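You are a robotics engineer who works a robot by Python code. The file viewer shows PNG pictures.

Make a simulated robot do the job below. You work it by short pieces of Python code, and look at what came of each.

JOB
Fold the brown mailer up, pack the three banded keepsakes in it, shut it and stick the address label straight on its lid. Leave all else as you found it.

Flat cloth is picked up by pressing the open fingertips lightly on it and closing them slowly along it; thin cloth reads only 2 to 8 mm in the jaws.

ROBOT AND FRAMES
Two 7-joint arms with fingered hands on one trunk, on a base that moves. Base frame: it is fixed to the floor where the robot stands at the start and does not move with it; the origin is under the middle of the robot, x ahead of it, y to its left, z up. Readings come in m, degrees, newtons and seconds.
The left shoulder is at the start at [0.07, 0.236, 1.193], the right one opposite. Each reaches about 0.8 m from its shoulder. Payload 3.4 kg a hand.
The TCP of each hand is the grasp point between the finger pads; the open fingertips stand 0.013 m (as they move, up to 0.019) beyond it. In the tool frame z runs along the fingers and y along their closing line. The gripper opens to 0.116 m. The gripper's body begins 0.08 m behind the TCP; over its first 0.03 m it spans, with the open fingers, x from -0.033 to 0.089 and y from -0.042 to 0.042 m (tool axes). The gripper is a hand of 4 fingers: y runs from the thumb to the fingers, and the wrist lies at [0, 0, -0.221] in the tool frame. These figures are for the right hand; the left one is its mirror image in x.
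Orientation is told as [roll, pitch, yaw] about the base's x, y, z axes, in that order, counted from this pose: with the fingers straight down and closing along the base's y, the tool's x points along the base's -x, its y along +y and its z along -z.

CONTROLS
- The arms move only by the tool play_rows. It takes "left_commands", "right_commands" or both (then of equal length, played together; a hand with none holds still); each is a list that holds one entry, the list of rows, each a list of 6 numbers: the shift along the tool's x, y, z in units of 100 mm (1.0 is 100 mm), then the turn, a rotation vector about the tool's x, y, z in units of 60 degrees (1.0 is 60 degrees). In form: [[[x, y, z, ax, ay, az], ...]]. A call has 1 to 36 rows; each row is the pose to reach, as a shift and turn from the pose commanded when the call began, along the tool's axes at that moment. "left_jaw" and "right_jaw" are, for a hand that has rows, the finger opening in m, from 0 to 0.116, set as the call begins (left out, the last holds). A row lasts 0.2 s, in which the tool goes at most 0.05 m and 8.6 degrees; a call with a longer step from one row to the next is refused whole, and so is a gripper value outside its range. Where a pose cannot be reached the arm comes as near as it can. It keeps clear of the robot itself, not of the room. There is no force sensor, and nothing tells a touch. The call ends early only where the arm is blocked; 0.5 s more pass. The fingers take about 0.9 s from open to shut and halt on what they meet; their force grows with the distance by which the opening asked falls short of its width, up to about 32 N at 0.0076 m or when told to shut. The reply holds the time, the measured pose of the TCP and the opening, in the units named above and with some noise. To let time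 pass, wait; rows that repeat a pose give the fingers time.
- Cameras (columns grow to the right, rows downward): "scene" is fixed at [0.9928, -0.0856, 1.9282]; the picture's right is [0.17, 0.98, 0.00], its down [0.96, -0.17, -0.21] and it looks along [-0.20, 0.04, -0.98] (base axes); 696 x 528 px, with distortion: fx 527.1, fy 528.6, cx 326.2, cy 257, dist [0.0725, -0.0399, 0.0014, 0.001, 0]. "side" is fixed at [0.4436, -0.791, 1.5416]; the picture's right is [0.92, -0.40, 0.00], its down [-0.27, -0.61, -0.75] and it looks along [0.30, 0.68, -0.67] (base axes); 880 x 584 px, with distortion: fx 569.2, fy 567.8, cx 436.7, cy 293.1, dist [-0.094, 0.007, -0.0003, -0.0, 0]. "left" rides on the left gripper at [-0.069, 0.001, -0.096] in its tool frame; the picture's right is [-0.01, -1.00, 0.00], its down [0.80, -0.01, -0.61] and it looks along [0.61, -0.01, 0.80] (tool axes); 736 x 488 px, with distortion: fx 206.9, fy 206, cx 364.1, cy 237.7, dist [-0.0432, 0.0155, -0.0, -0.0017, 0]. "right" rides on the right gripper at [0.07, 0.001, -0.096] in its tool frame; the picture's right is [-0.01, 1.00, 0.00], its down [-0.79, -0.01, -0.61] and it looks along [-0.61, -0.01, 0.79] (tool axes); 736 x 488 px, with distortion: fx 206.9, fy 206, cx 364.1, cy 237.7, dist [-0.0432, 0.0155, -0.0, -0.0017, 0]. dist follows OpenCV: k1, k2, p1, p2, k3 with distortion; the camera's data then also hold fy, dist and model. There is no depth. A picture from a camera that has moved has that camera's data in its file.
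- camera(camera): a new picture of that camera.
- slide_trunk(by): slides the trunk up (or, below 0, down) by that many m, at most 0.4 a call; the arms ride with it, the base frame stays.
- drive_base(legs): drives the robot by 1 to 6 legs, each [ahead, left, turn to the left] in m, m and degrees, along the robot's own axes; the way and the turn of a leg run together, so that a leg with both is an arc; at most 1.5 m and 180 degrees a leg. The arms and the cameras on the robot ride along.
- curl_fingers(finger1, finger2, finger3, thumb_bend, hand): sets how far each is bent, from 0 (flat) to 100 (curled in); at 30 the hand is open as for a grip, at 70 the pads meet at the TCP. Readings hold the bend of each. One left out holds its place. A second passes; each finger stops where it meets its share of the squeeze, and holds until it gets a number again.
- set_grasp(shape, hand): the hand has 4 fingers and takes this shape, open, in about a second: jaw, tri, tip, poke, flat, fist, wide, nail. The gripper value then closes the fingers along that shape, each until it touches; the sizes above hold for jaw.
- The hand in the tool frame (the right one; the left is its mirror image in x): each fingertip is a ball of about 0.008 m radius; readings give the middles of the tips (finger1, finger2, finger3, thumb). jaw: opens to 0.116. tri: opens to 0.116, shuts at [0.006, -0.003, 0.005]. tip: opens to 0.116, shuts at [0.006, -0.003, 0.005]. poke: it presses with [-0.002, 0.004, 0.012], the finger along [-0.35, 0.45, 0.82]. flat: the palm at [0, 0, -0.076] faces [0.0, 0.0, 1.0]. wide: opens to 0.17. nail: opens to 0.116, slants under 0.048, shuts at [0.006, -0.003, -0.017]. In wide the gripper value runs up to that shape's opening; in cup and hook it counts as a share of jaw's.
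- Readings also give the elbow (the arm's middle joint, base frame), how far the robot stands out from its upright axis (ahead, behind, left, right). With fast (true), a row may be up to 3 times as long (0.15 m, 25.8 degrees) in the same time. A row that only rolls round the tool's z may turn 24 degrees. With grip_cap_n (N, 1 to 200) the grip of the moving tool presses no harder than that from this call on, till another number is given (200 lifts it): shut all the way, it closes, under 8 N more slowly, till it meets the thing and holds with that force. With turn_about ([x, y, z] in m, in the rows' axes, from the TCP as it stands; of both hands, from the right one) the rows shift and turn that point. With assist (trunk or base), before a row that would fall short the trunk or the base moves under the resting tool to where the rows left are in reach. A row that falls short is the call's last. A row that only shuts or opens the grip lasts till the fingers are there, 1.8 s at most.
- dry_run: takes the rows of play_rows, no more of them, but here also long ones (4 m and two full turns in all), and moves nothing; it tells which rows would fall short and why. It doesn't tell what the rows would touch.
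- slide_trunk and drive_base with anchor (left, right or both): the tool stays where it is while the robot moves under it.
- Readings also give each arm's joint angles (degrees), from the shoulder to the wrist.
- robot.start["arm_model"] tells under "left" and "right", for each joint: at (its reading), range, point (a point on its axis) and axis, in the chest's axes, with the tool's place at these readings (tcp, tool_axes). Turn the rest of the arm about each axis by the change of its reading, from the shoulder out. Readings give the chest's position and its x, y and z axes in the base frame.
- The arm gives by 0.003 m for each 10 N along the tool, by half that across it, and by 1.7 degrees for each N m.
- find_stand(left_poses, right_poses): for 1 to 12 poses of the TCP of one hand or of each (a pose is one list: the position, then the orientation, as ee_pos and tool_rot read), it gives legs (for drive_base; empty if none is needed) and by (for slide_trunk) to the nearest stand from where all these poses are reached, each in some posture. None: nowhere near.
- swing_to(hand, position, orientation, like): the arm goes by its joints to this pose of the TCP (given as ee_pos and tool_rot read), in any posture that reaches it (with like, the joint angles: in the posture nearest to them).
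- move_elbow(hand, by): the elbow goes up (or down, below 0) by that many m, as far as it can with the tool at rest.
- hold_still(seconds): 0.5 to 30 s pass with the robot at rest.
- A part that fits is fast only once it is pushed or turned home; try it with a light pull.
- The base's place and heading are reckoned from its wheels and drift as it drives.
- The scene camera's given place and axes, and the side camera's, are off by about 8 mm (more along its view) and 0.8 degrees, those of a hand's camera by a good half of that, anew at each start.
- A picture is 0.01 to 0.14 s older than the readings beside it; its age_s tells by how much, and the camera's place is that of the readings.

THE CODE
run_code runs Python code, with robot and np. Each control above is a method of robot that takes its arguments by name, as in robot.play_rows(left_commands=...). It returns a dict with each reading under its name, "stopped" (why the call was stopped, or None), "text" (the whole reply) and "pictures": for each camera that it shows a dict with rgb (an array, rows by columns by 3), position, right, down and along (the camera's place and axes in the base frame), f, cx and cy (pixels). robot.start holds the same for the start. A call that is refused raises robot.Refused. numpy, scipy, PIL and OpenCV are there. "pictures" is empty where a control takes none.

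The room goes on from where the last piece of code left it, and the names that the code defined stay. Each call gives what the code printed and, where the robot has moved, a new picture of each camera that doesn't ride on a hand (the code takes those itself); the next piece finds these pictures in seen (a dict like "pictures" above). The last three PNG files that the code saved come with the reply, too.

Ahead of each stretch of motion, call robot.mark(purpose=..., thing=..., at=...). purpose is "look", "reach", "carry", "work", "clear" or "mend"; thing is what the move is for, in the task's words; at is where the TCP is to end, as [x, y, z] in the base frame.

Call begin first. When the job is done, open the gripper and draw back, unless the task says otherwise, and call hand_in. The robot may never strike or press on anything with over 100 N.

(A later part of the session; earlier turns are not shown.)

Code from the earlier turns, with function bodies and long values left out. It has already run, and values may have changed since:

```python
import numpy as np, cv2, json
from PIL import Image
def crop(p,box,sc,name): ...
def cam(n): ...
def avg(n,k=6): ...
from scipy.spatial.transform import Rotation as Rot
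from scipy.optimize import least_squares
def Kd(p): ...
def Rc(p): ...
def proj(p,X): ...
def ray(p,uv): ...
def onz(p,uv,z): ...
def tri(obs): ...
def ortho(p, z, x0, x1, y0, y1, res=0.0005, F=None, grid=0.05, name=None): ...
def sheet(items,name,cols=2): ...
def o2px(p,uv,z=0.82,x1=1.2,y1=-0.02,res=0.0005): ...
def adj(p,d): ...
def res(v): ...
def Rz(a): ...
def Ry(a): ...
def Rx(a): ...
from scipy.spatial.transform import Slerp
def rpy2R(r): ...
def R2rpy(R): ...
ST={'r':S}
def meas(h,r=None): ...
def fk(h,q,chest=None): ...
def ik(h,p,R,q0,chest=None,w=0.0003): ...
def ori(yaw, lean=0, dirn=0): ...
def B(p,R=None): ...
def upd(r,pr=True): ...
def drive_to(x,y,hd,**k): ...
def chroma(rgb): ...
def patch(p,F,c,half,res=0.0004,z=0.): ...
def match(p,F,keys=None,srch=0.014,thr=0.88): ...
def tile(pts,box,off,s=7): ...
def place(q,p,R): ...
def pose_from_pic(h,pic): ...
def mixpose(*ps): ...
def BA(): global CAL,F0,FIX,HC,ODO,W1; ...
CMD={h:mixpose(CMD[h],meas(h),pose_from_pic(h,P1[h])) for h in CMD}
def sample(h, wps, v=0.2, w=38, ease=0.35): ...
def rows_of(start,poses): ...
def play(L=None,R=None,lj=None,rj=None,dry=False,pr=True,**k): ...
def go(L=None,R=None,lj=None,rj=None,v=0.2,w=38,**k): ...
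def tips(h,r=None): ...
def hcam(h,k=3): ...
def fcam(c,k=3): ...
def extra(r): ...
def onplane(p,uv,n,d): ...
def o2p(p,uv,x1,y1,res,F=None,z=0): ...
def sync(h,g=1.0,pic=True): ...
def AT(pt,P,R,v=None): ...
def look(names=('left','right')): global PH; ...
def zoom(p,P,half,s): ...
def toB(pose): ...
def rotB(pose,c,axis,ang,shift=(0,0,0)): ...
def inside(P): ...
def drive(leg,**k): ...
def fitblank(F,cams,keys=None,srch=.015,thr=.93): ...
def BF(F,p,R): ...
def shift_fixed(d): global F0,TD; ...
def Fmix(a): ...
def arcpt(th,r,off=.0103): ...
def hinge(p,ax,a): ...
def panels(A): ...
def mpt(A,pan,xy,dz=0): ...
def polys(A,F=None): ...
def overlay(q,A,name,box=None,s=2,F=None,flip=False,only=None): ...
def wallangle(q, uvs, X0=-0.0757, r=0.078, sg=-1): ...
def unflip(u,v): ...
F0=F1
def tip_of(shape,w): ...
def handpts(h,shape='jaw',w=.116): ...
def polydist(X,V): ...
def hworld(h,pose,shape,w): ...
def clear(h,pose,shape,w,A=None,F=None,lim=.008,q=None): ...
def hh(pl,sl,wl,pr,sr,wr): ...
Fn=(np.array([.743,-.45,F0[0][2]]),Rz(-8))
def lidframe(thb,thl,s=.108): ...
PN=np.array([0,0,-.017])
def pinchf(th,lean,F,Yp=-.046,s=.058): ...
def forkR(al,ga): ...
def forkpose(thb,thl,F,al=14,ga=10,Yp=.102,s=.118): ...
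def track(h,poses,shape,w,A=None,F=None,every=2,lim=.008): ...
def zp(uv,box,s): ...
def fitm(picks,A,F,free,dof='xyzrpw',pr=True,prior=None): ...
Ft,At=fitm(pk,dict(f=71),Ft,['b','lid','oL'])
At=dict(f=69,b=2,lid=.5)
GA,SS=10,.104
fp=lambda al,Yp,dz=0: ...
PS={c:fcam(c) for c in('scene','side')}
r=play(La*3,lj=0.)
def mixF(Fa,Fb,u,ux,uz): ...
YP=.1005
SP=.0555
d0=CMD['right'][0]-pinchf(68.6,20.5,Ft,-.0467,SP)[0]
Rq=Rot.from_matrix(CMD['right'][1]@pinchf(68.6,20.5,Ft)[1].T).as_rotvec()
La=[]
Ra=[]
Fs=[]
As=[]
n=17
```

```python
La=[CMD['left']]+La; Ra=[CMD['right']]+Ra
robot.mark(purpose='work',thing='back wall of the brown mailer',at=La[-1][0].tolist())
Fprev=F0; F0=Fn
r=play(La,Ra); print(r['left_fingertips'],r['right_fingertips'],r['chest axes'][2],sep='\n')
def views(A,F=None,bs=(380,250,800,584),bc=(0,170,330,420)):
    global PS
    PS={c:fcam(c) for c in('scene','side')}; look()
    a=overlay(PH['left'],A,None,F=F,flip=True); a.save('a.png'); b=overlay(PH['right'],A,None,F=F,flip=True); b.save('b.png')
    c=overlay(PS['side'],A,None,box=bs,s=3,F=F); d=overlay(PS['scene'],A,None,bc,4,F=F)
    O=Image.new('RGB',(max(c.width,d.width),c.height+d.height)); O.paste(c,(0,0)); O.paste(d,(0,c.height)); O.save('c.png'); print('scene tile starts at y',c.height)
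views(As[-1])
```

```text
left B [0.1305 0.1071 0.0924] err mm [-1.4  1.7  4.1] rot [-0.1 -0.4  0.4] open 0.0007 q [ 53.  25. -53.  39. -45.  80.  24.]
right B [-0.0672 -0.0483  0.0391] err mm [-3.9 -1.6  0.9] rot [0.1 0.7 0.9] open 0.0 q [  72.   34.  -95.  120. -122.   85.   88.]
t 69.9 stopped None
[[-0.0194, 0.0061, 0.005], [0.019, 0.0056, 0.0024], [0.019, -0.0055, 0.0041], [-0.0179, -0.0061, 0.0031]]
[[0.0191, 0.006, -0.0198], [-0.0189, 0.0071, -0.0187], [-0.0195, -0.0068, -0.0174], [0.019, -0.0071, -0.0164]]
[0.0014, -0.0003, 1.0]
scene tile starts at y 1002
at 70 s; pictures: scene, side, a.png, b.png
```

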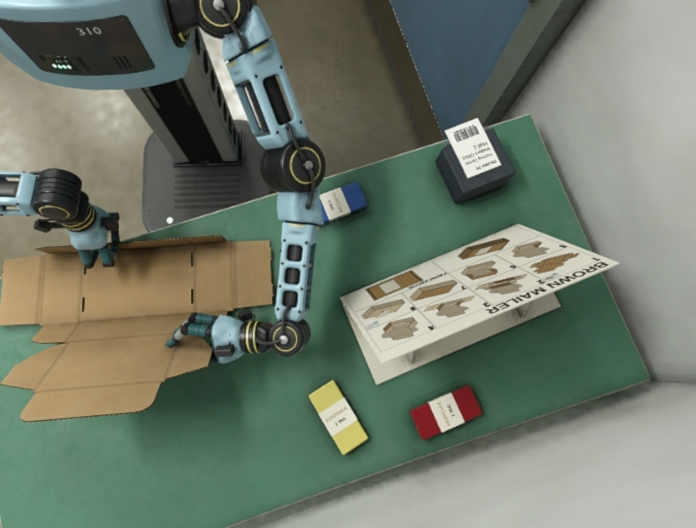

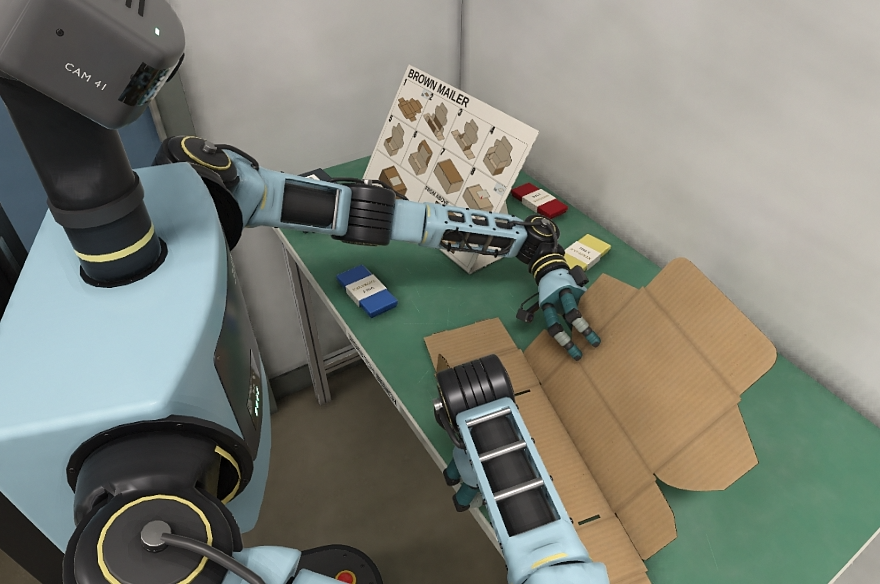

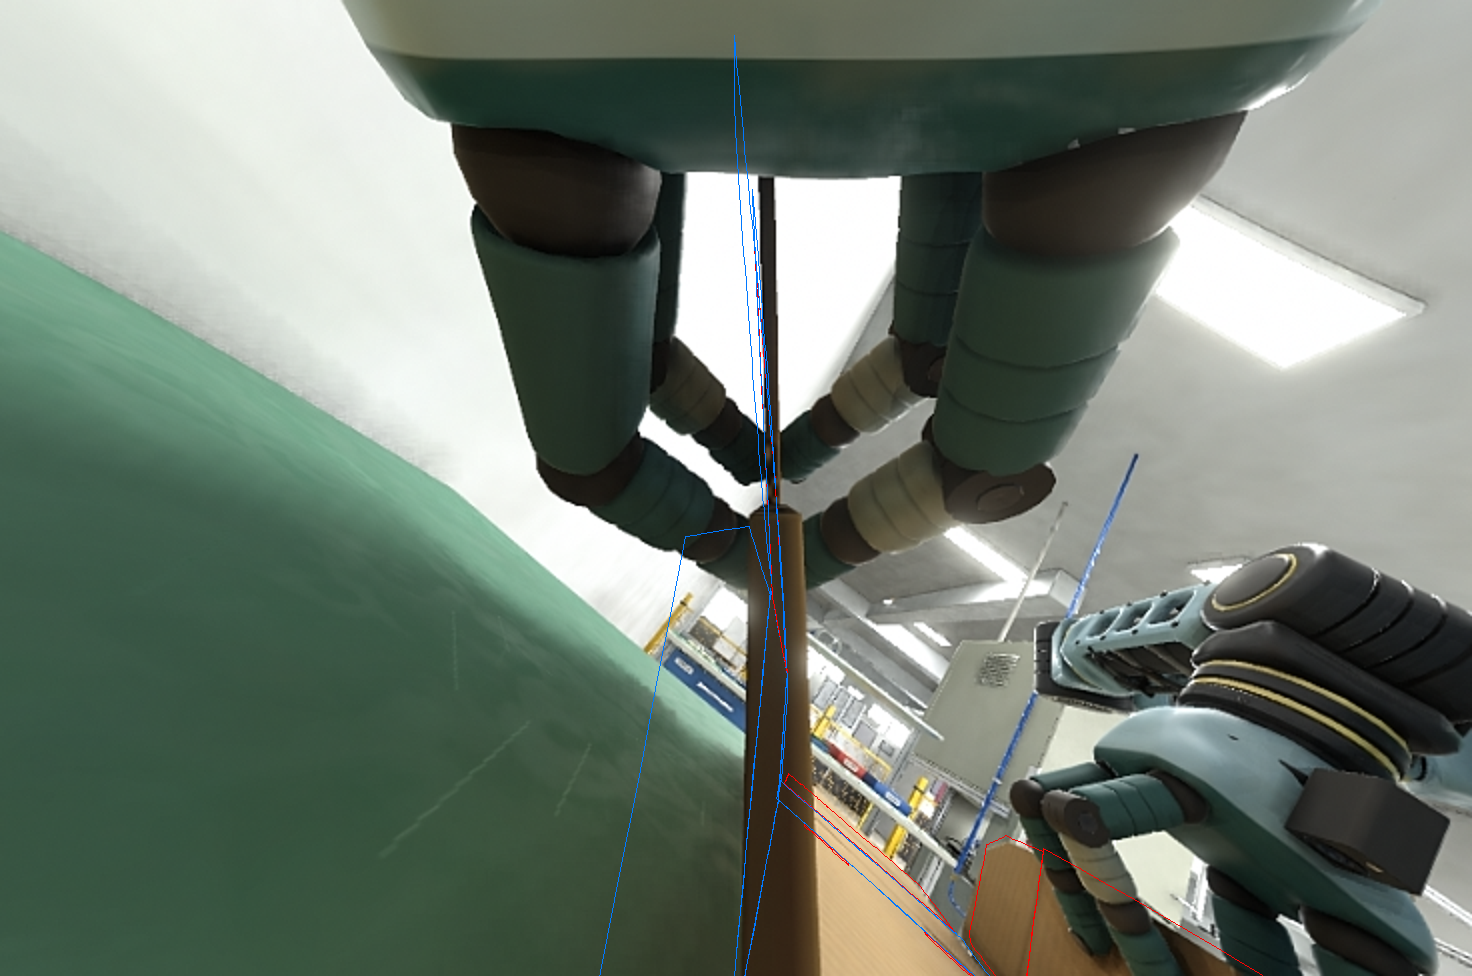

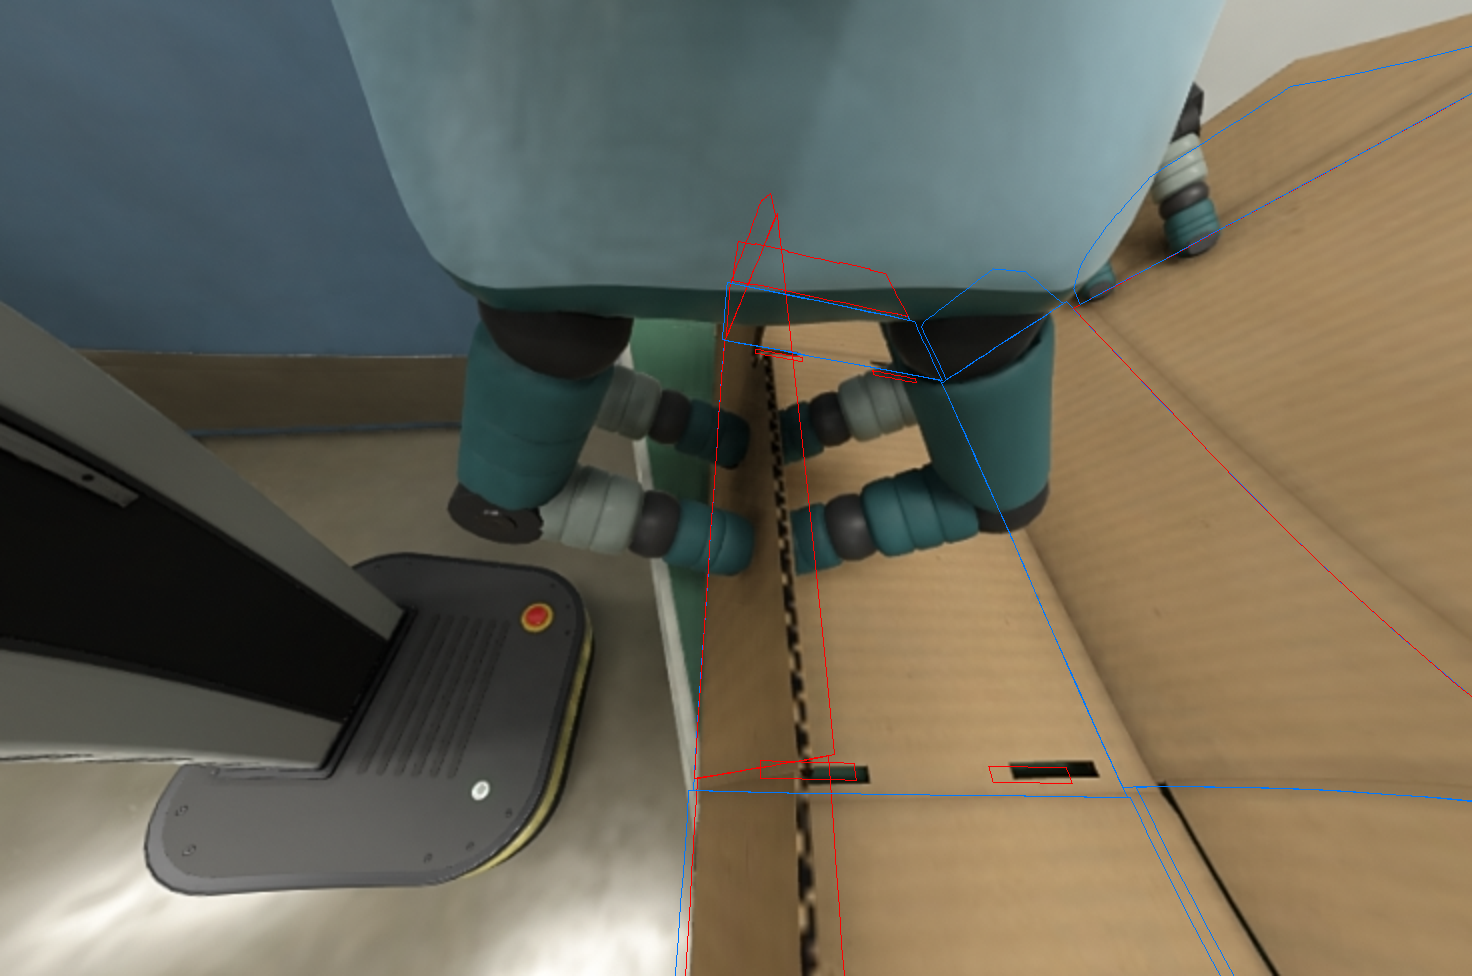

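```python
import inspect
from PIL import Image
qs=fcam('scene'); qd=fcam('side')
Image.fromarray(qs['rgb'].astype(np.uint8)).resize((1392,1056),Image.LANCZOS).save('s1.png')
Image.fromarray(qd['rgb'].astype(np.uint8)).resize((1760,1168),Image.LANCZOS).save('s2.png')
print(ST['r']['text'])
```

```text
t: 69.9
left_ee_pos: [0.8871, -0.3621, 0.9149]
left_tool_rot: [71.4, 51.3, 156.4]
left_opening: 0.0007
left_shape: jaw
left_bend: [71.0, 71.0, 71.0, 72.0]
left_fingertips: [[-0.0194, 0.0061, 0.005], [0.019, 0.0056, 0.0024], [0.019, -0.0055, 0.0041], [-0.0179, -0.0061, 0.0031]]
left_joint angles: [52.7, 24.6, -52.8, 38.9, -45.1, 80.0, 24.1]
left_elbow: [0.6359, -0.0905, 1.053]
right_ee_pos: [0.6697, -0.4885, 0.8616]
right_tool_rot: [-10.8, 0.0, 82.9]
right_opening: 0.0
right_shape: nail
right_bend: [76.0, 76.0, 76.0, 55.0]
right_fingertips: [[0.0191, 0.006, -0.0198], [-0.0189, 0.0071, -0.0187], [-0.0195, -0.0068, -0.0174], [0.019, -0.0071, -0.0164]]
right_joint angles: [71.7, 33.6, -94.9, 120.5, -121.7, 84.6, 88.1]
right_elbow: [0.5479, -0.775, 1.1186]
left joints allow a turn about the tool's z of: [200.0, -150.0]
right joints allow a turn about the tool's z of: [120.0, -270.0]
trunk travel left (down, up): [-0.7, 0.24]
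robot x, y, heading: [0.3007, -0.3728, -8.6]
stands out: [0.631, 0.263, 0.399, 0.424]
chest position: [0.3066, -0.3733, 1.1951]
chest axes: [[0.989, -0.1481, -0.0014], [0.1481, 0.989, 0.0001], [0.0014, -0.0003, 1.0]]
at 70 s; pictures: s1.png, s2.png
```

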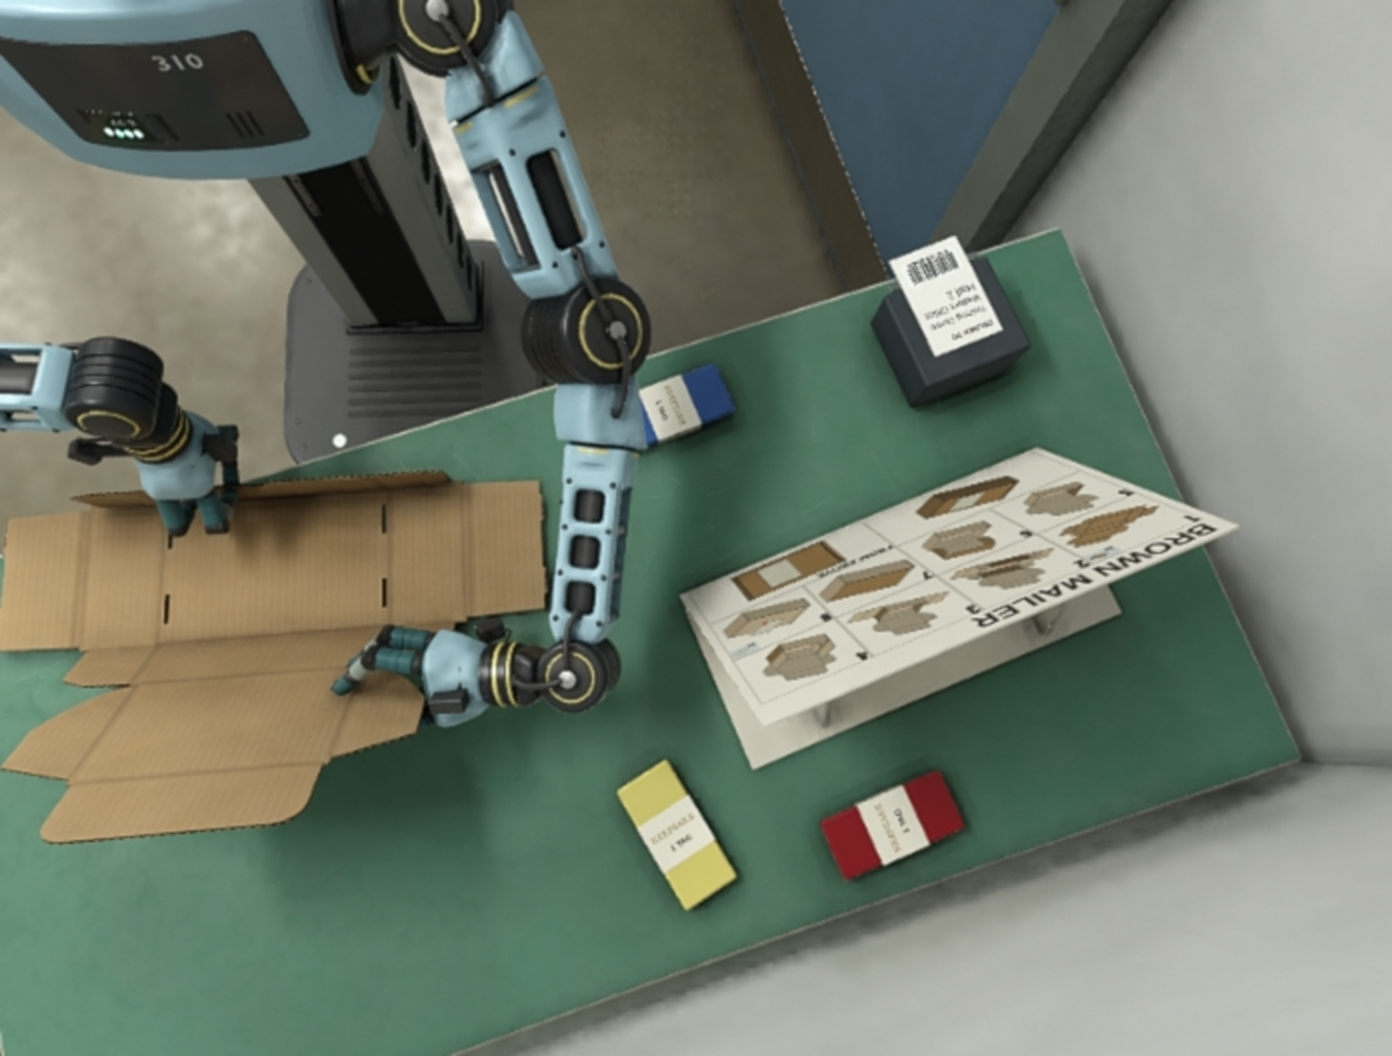

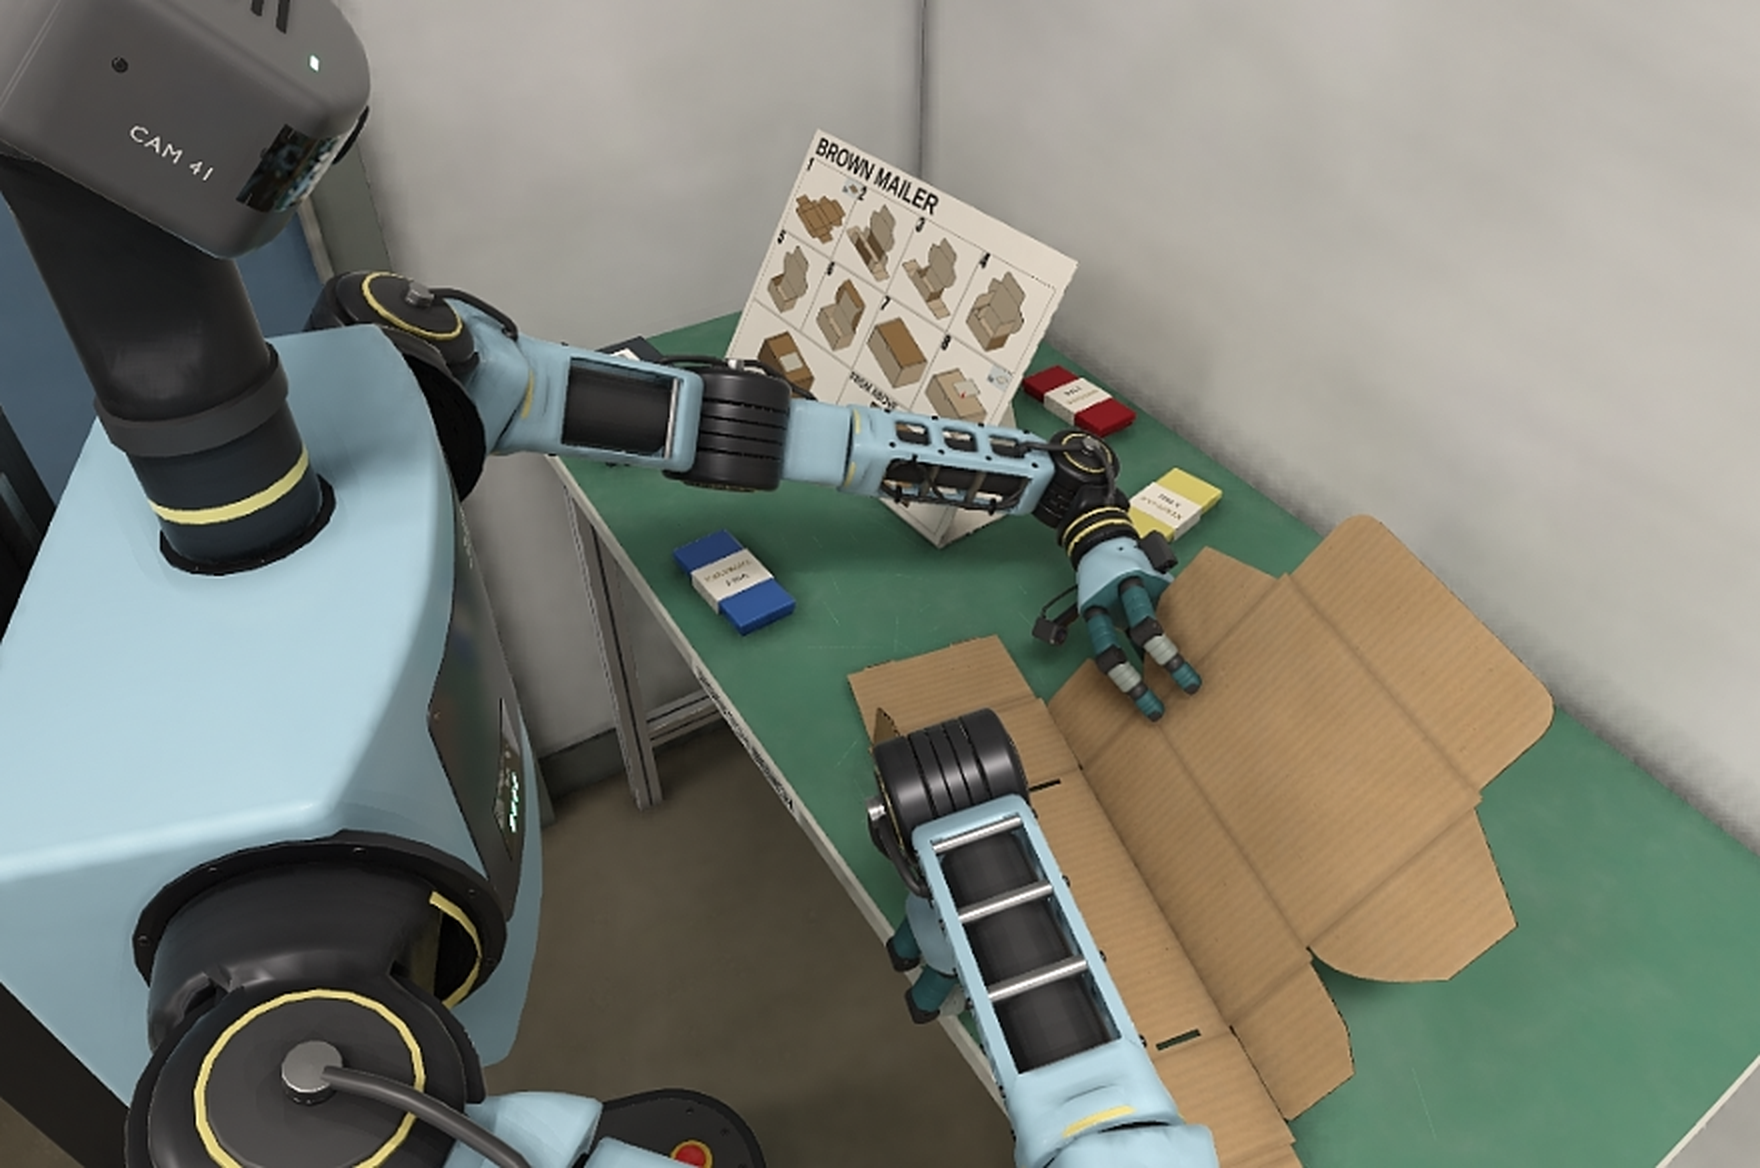

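```python
Acur={'f':96,'b':58,'lid':-5}
PS={'scene':qs,'side':qd}; PH={h:hcam(h) for h in('left','right')}
overlay(PH['right'],Acur,'b.png',F=F0,flip=True)
overlay(PH['left'],Acur,'a.png',F=F0,flip=True)
overlay(qs,Acur,'c.png',(0,200,330,440),4,F=F0)
print(F0)
```

```text
(array([ 0.743 , -0.45  ,  0.8225]), array([[ 0.9903,  0.1392,  0.    ],
       [-0.1392,  0.9903, -0.    ],
       [-0.    ,  0.    ,  1.    ]]))
at 70 s; pictures: b.png, a.png, c.png
```

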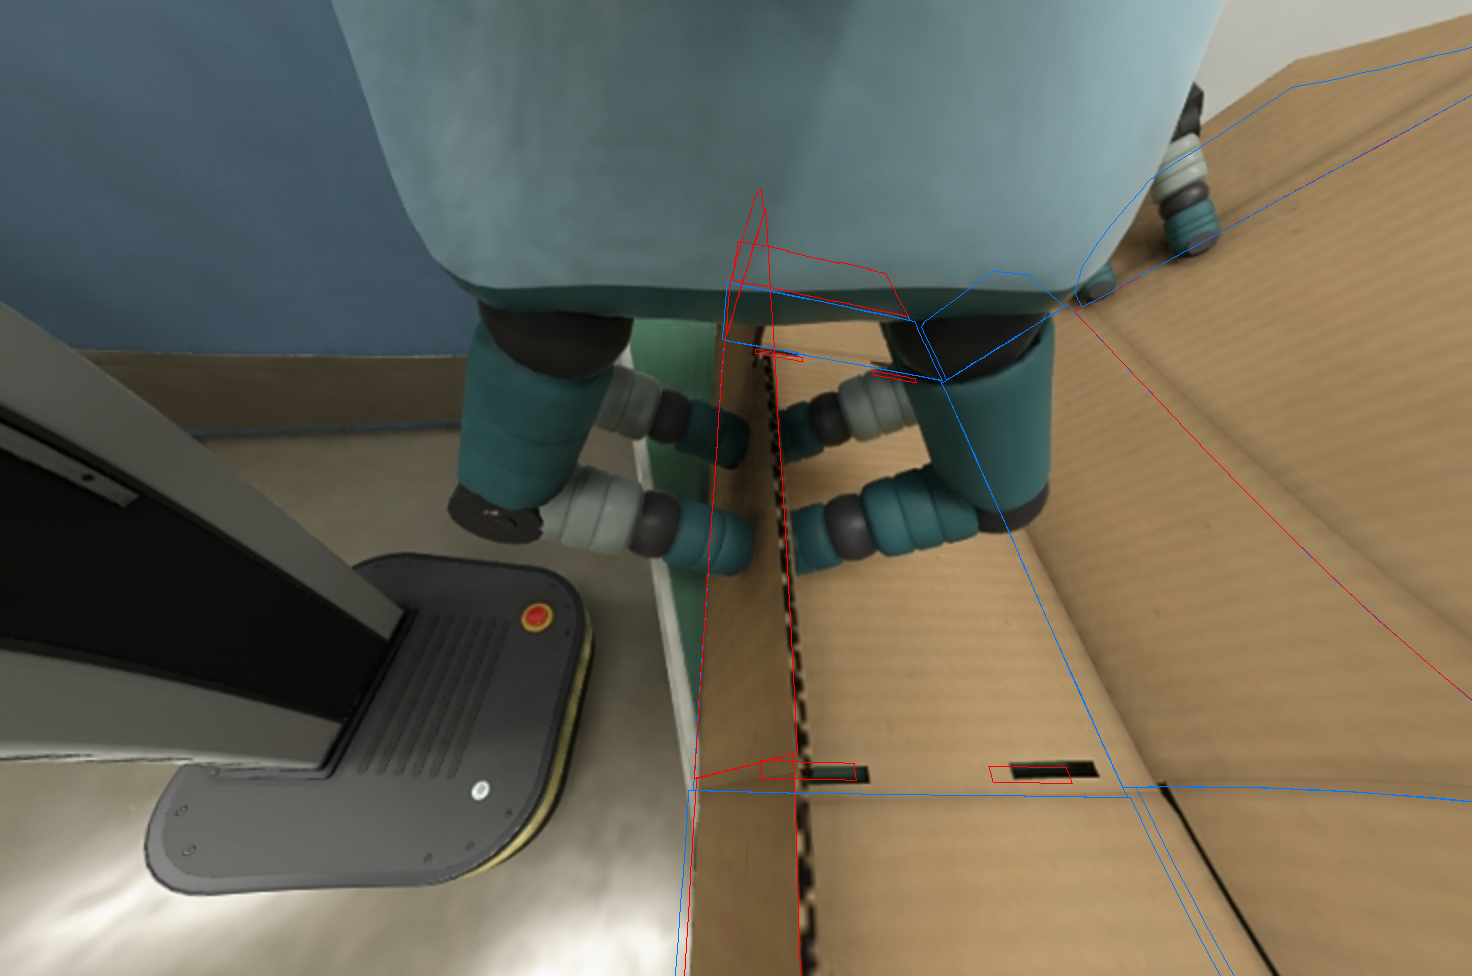

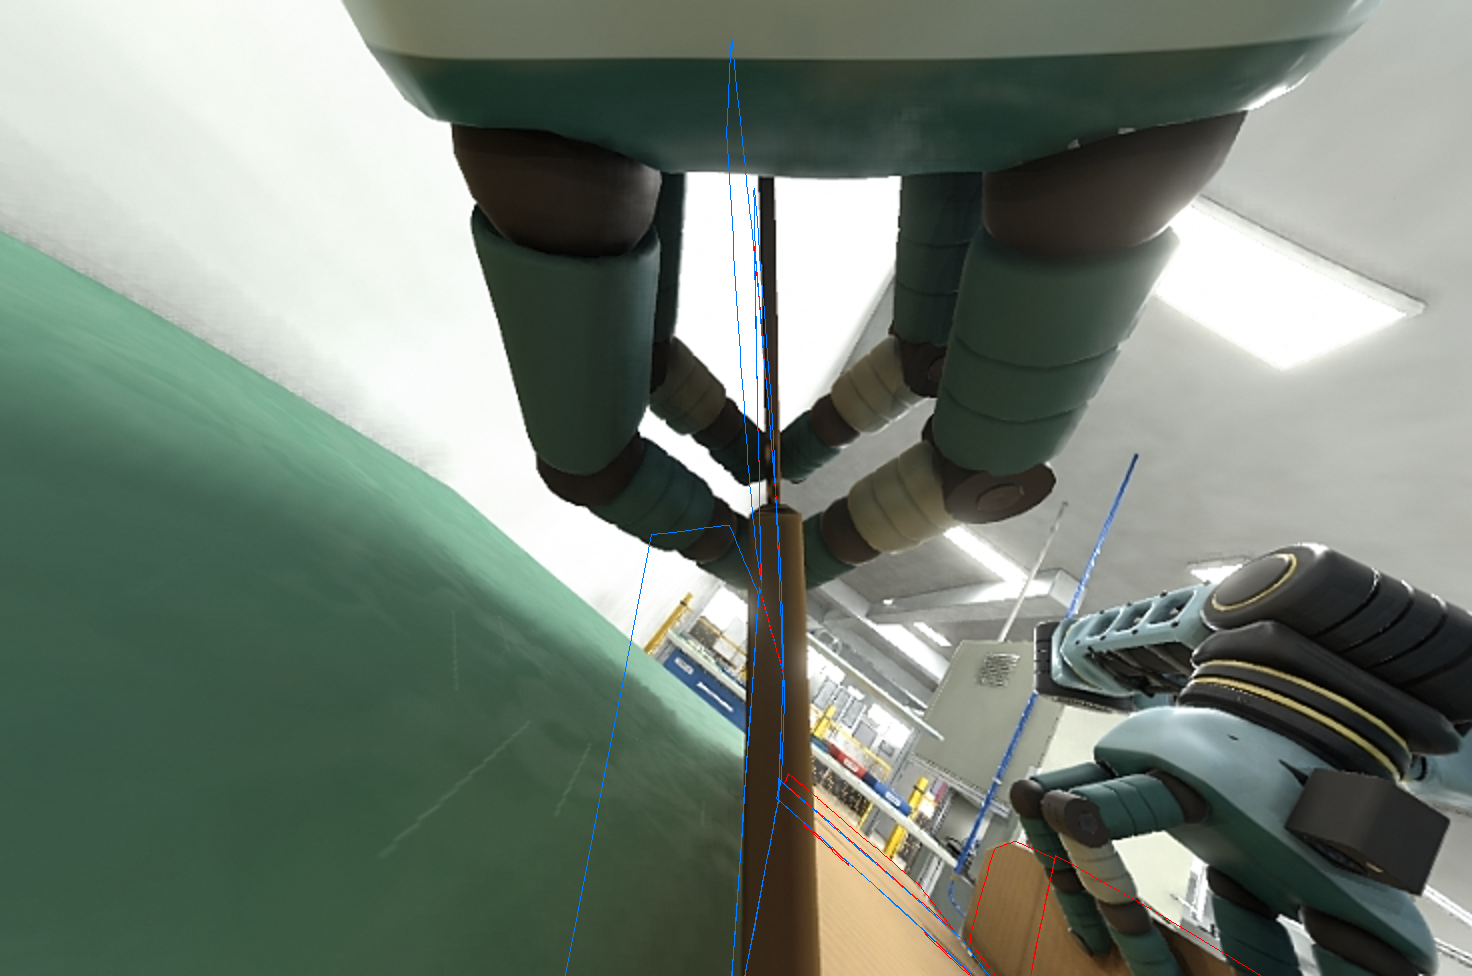

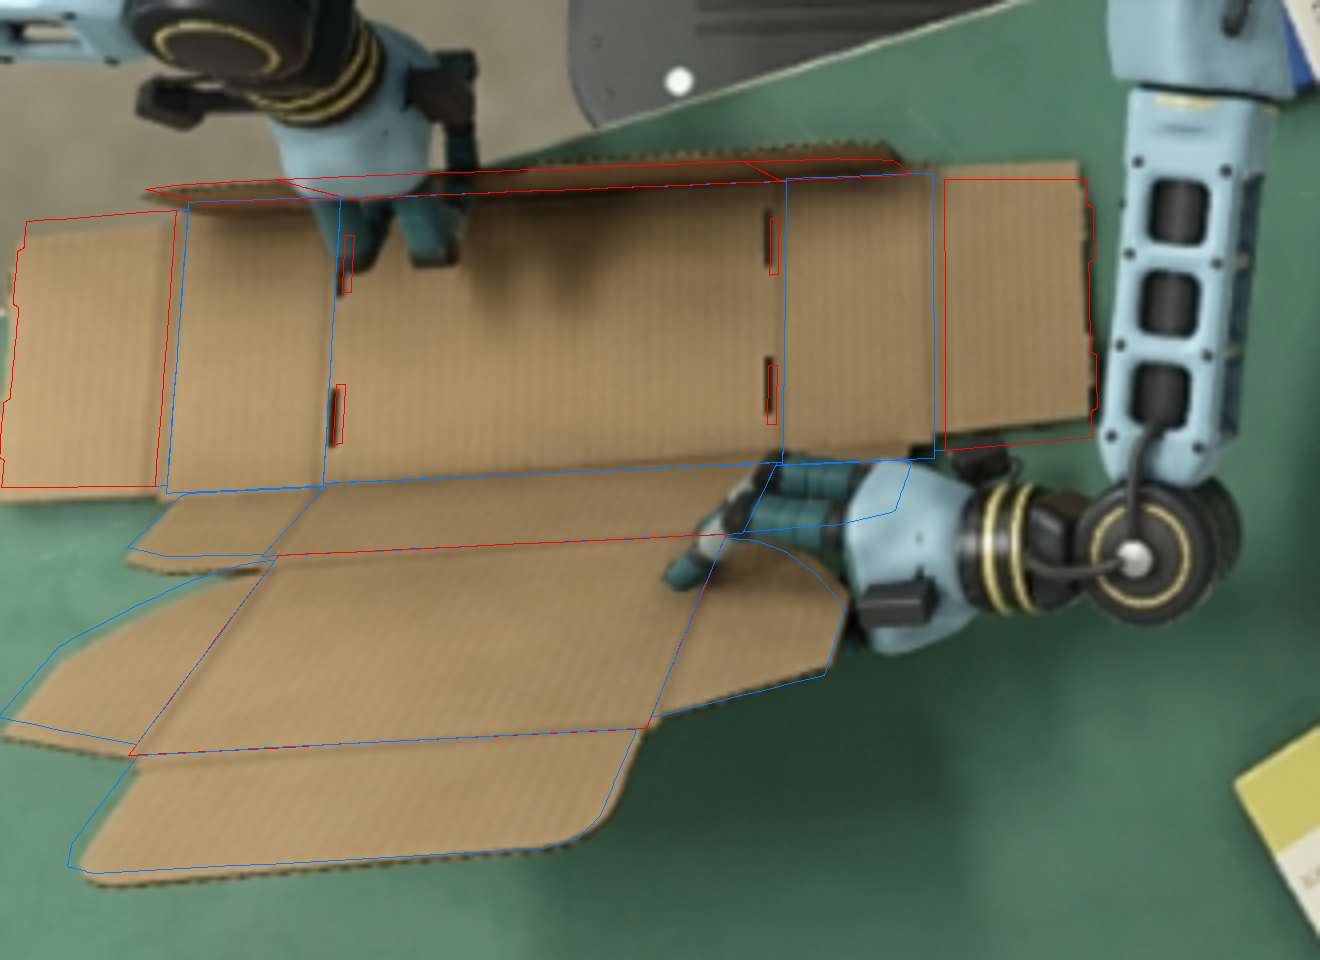

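```python
bx=(0,200,330,440)
h2=lambda u,v:((u+.5)/2-.5,(v+.5)/2-.5)
pk=[(qs,zp((768,238),bx,4),'base',(-.04,.112)),(qs,zp((769,385),bx,4),'base',(.04,.112)),(qs,zp((333,417),bx,4),'base',(.04,-.112)),
(qs,zp((1077,162),bx,4),'iL',(-.070,.280)),(qs,zp((1089,415),bx,4),'iL',(.070,.280)),
(qd,h2(1177,1040),'base',(.04,-.112)),(qd,h2(848,677),'iL',(-.070,.280)),(qd,h2(997,636),'iL',(.070,.280)),
(PH['right'],unflip(1054,770),'base',(.04,-.112)),(PH['right'],unflip(867,774),'base',(-.0245,-.112)),
(qd,h2(1309,948),'lid',(.1535,-.107)),(qd,h2(1478,800),'lid',(.302,-.107)),(qd,h2(1285,575),'lid',(.302,.107)),(qd,h2(1208,547),'dL',(.271,.1765)),(qd,h2(1517,924),'dR',(.271,-.1765)),(qd,h2(1353,1074),'bR',(.137,-.1865)),
(qs,zp((128,562),bx,4),'bR',(.137,-.1865)),(qs,zp((5,735),bx,4),'dR',(.271,-.1765)),(qs,zp((826,675),bx,4),'dL',(.271,.1765)),
(qs,zp((820,145),bx,4),'f',((-.1535,0),(-.1535,.1))),(PH['right'],unflip(790,600),'f',((-.1535,0),(-.1535,.1)),-.00125)]
G,Aa=fitm(pk,Acur,F0,['f','b','lid'])
print((F0[1].T@(G[0]-F0[0])*1000).round(1))
print('left tips',tips('left').round(4)); print('right tips',tips('right').round(4))
for h in('left','right'):
    T=panels(Aa)['lid' if h=='left' else 'f'][0]; p=(np.array(ST['r'][h+'_fingertips'])@meas(h)[1].T+meas(h)[0]-G[0])@G[1]; print(h,((p-T[:3,3])@T[:3,:3]).round(4))
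```

```text
pose [ 0.7418 -0.4505  0.8277] [-0.34 -2.03 -6.45] {'f': 97.4, 'b': 49.1, 'lid': 3.6} res [0.4 0.3 0.4 1.1 1.4 0.7 1.2 0.6 1.8 0.6 1.7 1.4 0.8 0.2 0.8 1.5 1.3 1.2 2.5 0.1 0. ]
[-1.1 -0.7  5.2]
left tips [[0.1138 0.1048 0.0798]
 [0.1374 0.1009 0.11  ]
 [0.1462 0.1005 0.1031]
 [0.1245 0.1077 0.0741]]
right tips [[-0.0765 -0.0676  0.0574]
 [-0.078  -0.0296  0.0561]
 [-0.0641 -0.0288  0.0574]
 [-0.063  -0.0673  0.0565]]
left [[ 0.1594  0.1019  0.0125]
 [ 0.1976  0.0972  0.0108]
 [ 0.197   0.0966 -0.0004]
 [ 0.161   0.1046  0.0005]]
right [[-0.1298 -0.0652 -0.0066]
 [-0.1287 -0.0272 -0.007 ]
 [-0.1313 -0.0267  0.0068]
 [-0.1302 -0.0652  0.0069]]
at 70 s; pictures: none, as the robot has not moved
```

```python
def fit2(picks,A,F,free,dof='xyzrpw',planes=(),pr=True,prior=.01,wq=None,extra_f=None):
    ix=['xyzrpw'.index(c) for c in dof]
    def un(v):
        d=np.zeros(6); d[ix]=v[:len(ix)]
        return (F[0]+F[1]@d[:3]*.001,F[1]@Rot.from_rotvec(np.radians(d[3:])).as_matrix()),{**A,**dict(zip(free,v[len(ix):]))}
    def f(v):
        G,Aa=un(v); Pn=panels(Aa); r=[]
        for k in picks:
            q,uv,pan,xy=k[:4]; dz=k[4] if len(k)>4 else 0
            if np.ndim(xy)==2:
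                X=np.array([G[1]@(Pn[pan][0]@[*a,dz,1])[:3]+G[0] for a in xy]); n=np.cross(X[0]-q['position'],X[1]-q['position']); r+=[ray(q,uv)[0]@n/np.linalg.norm(n)*q['f'],0]
            else: r+=list(proj(q,G[1]@(Pn[pan][0]@[*xy,dz,1])[:3]+G[0])[0]-uv)
        for P,pan,z,w in planes:
            T=Pn[pan][0]; r.append(((((P-G[0])@G[1]-T[:3,3])@T[:3,:3])[2]-z)*1000*w)
        return np.r_[r,[(Aa[k]-A.get(k,0))*prior for k in free],extra_f(G,Aa) if extra_f else []]
    o=least_squares(f,np.r_[np.zeros(len(ix)),[A.get(k,0) for k in free]],loss='soft_l1'); G,Aa=un(o.x); n=2*len(picks)
    if pr: print('pose',G[0].round(4),Rot.from_matrix(G[1]).as_euler('xyz',degrees=True).round(2),{k:round(float(Aa[k]),1) for k in free},'res',np.hypot(o.fun[:n:2],o.fun[1:n:2]).round(1),o.fun[n:n+len(planes)].round(1))
    return G,Aa
def wtips(h,r=None):
    r=r or ST['r']; p,R=meas(h,r); return np.array(r[h+'_fingertips'])@R.T+p
def pinchplanes(h,pan,w=2):
    t=wtips(h); return [((t[0]+t[3])/2,pan,-.00125,w),((t[1]+t[2])/2,pan,-.00125,w)]
qr=PH['right']
pk2=pk+[(qr,unflip(1075,305),'lid',(.1535,.107)),(qr,unflip(1470,640),'lid',((.1535,.107),(.1535,0))),(qr,unflip(1295,60),'dL',(.22,.1765)),(qr,unflip(1030,540),'base',((.0757,.1),(.0757,0))),(qr,unflip(1163,787),'base',(.078,-.116))]
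G,Aa=fit2(pk2,Acur,F0,['f','b','lid'],planes=pinchplanes('left','lid')+pinchplanes('right','f'))
overlay(PH['right'],Aa,'b.png',F=G,flip=True)
overlay(qd,Aa,'a.png',(400,240,800,584),4,F=G)
overlay(qs,Aa,'c.png',(0,200,330,440),4,F=G)
```

```text
pose [ 0.7423 -0.4511  0.8272] [ 0.21 -3.76 -6.27] {'f': 99.3, 'b': 51.8, 'lid': -2.4} res [ 0.1  0.2  0.1  0.7  0.8  0.2  0.9  1.   1.6  1.9  3.2  2.1  2.   1.9  1.3  0.6  1.7  2.5  2.5  0.4  0.1  6.1  0.3 84.6  0.1  1.4] [ 0.4 -0.1  0.1 -0.1]
at 70 s; pictures: b.png, a.png, c.png
```

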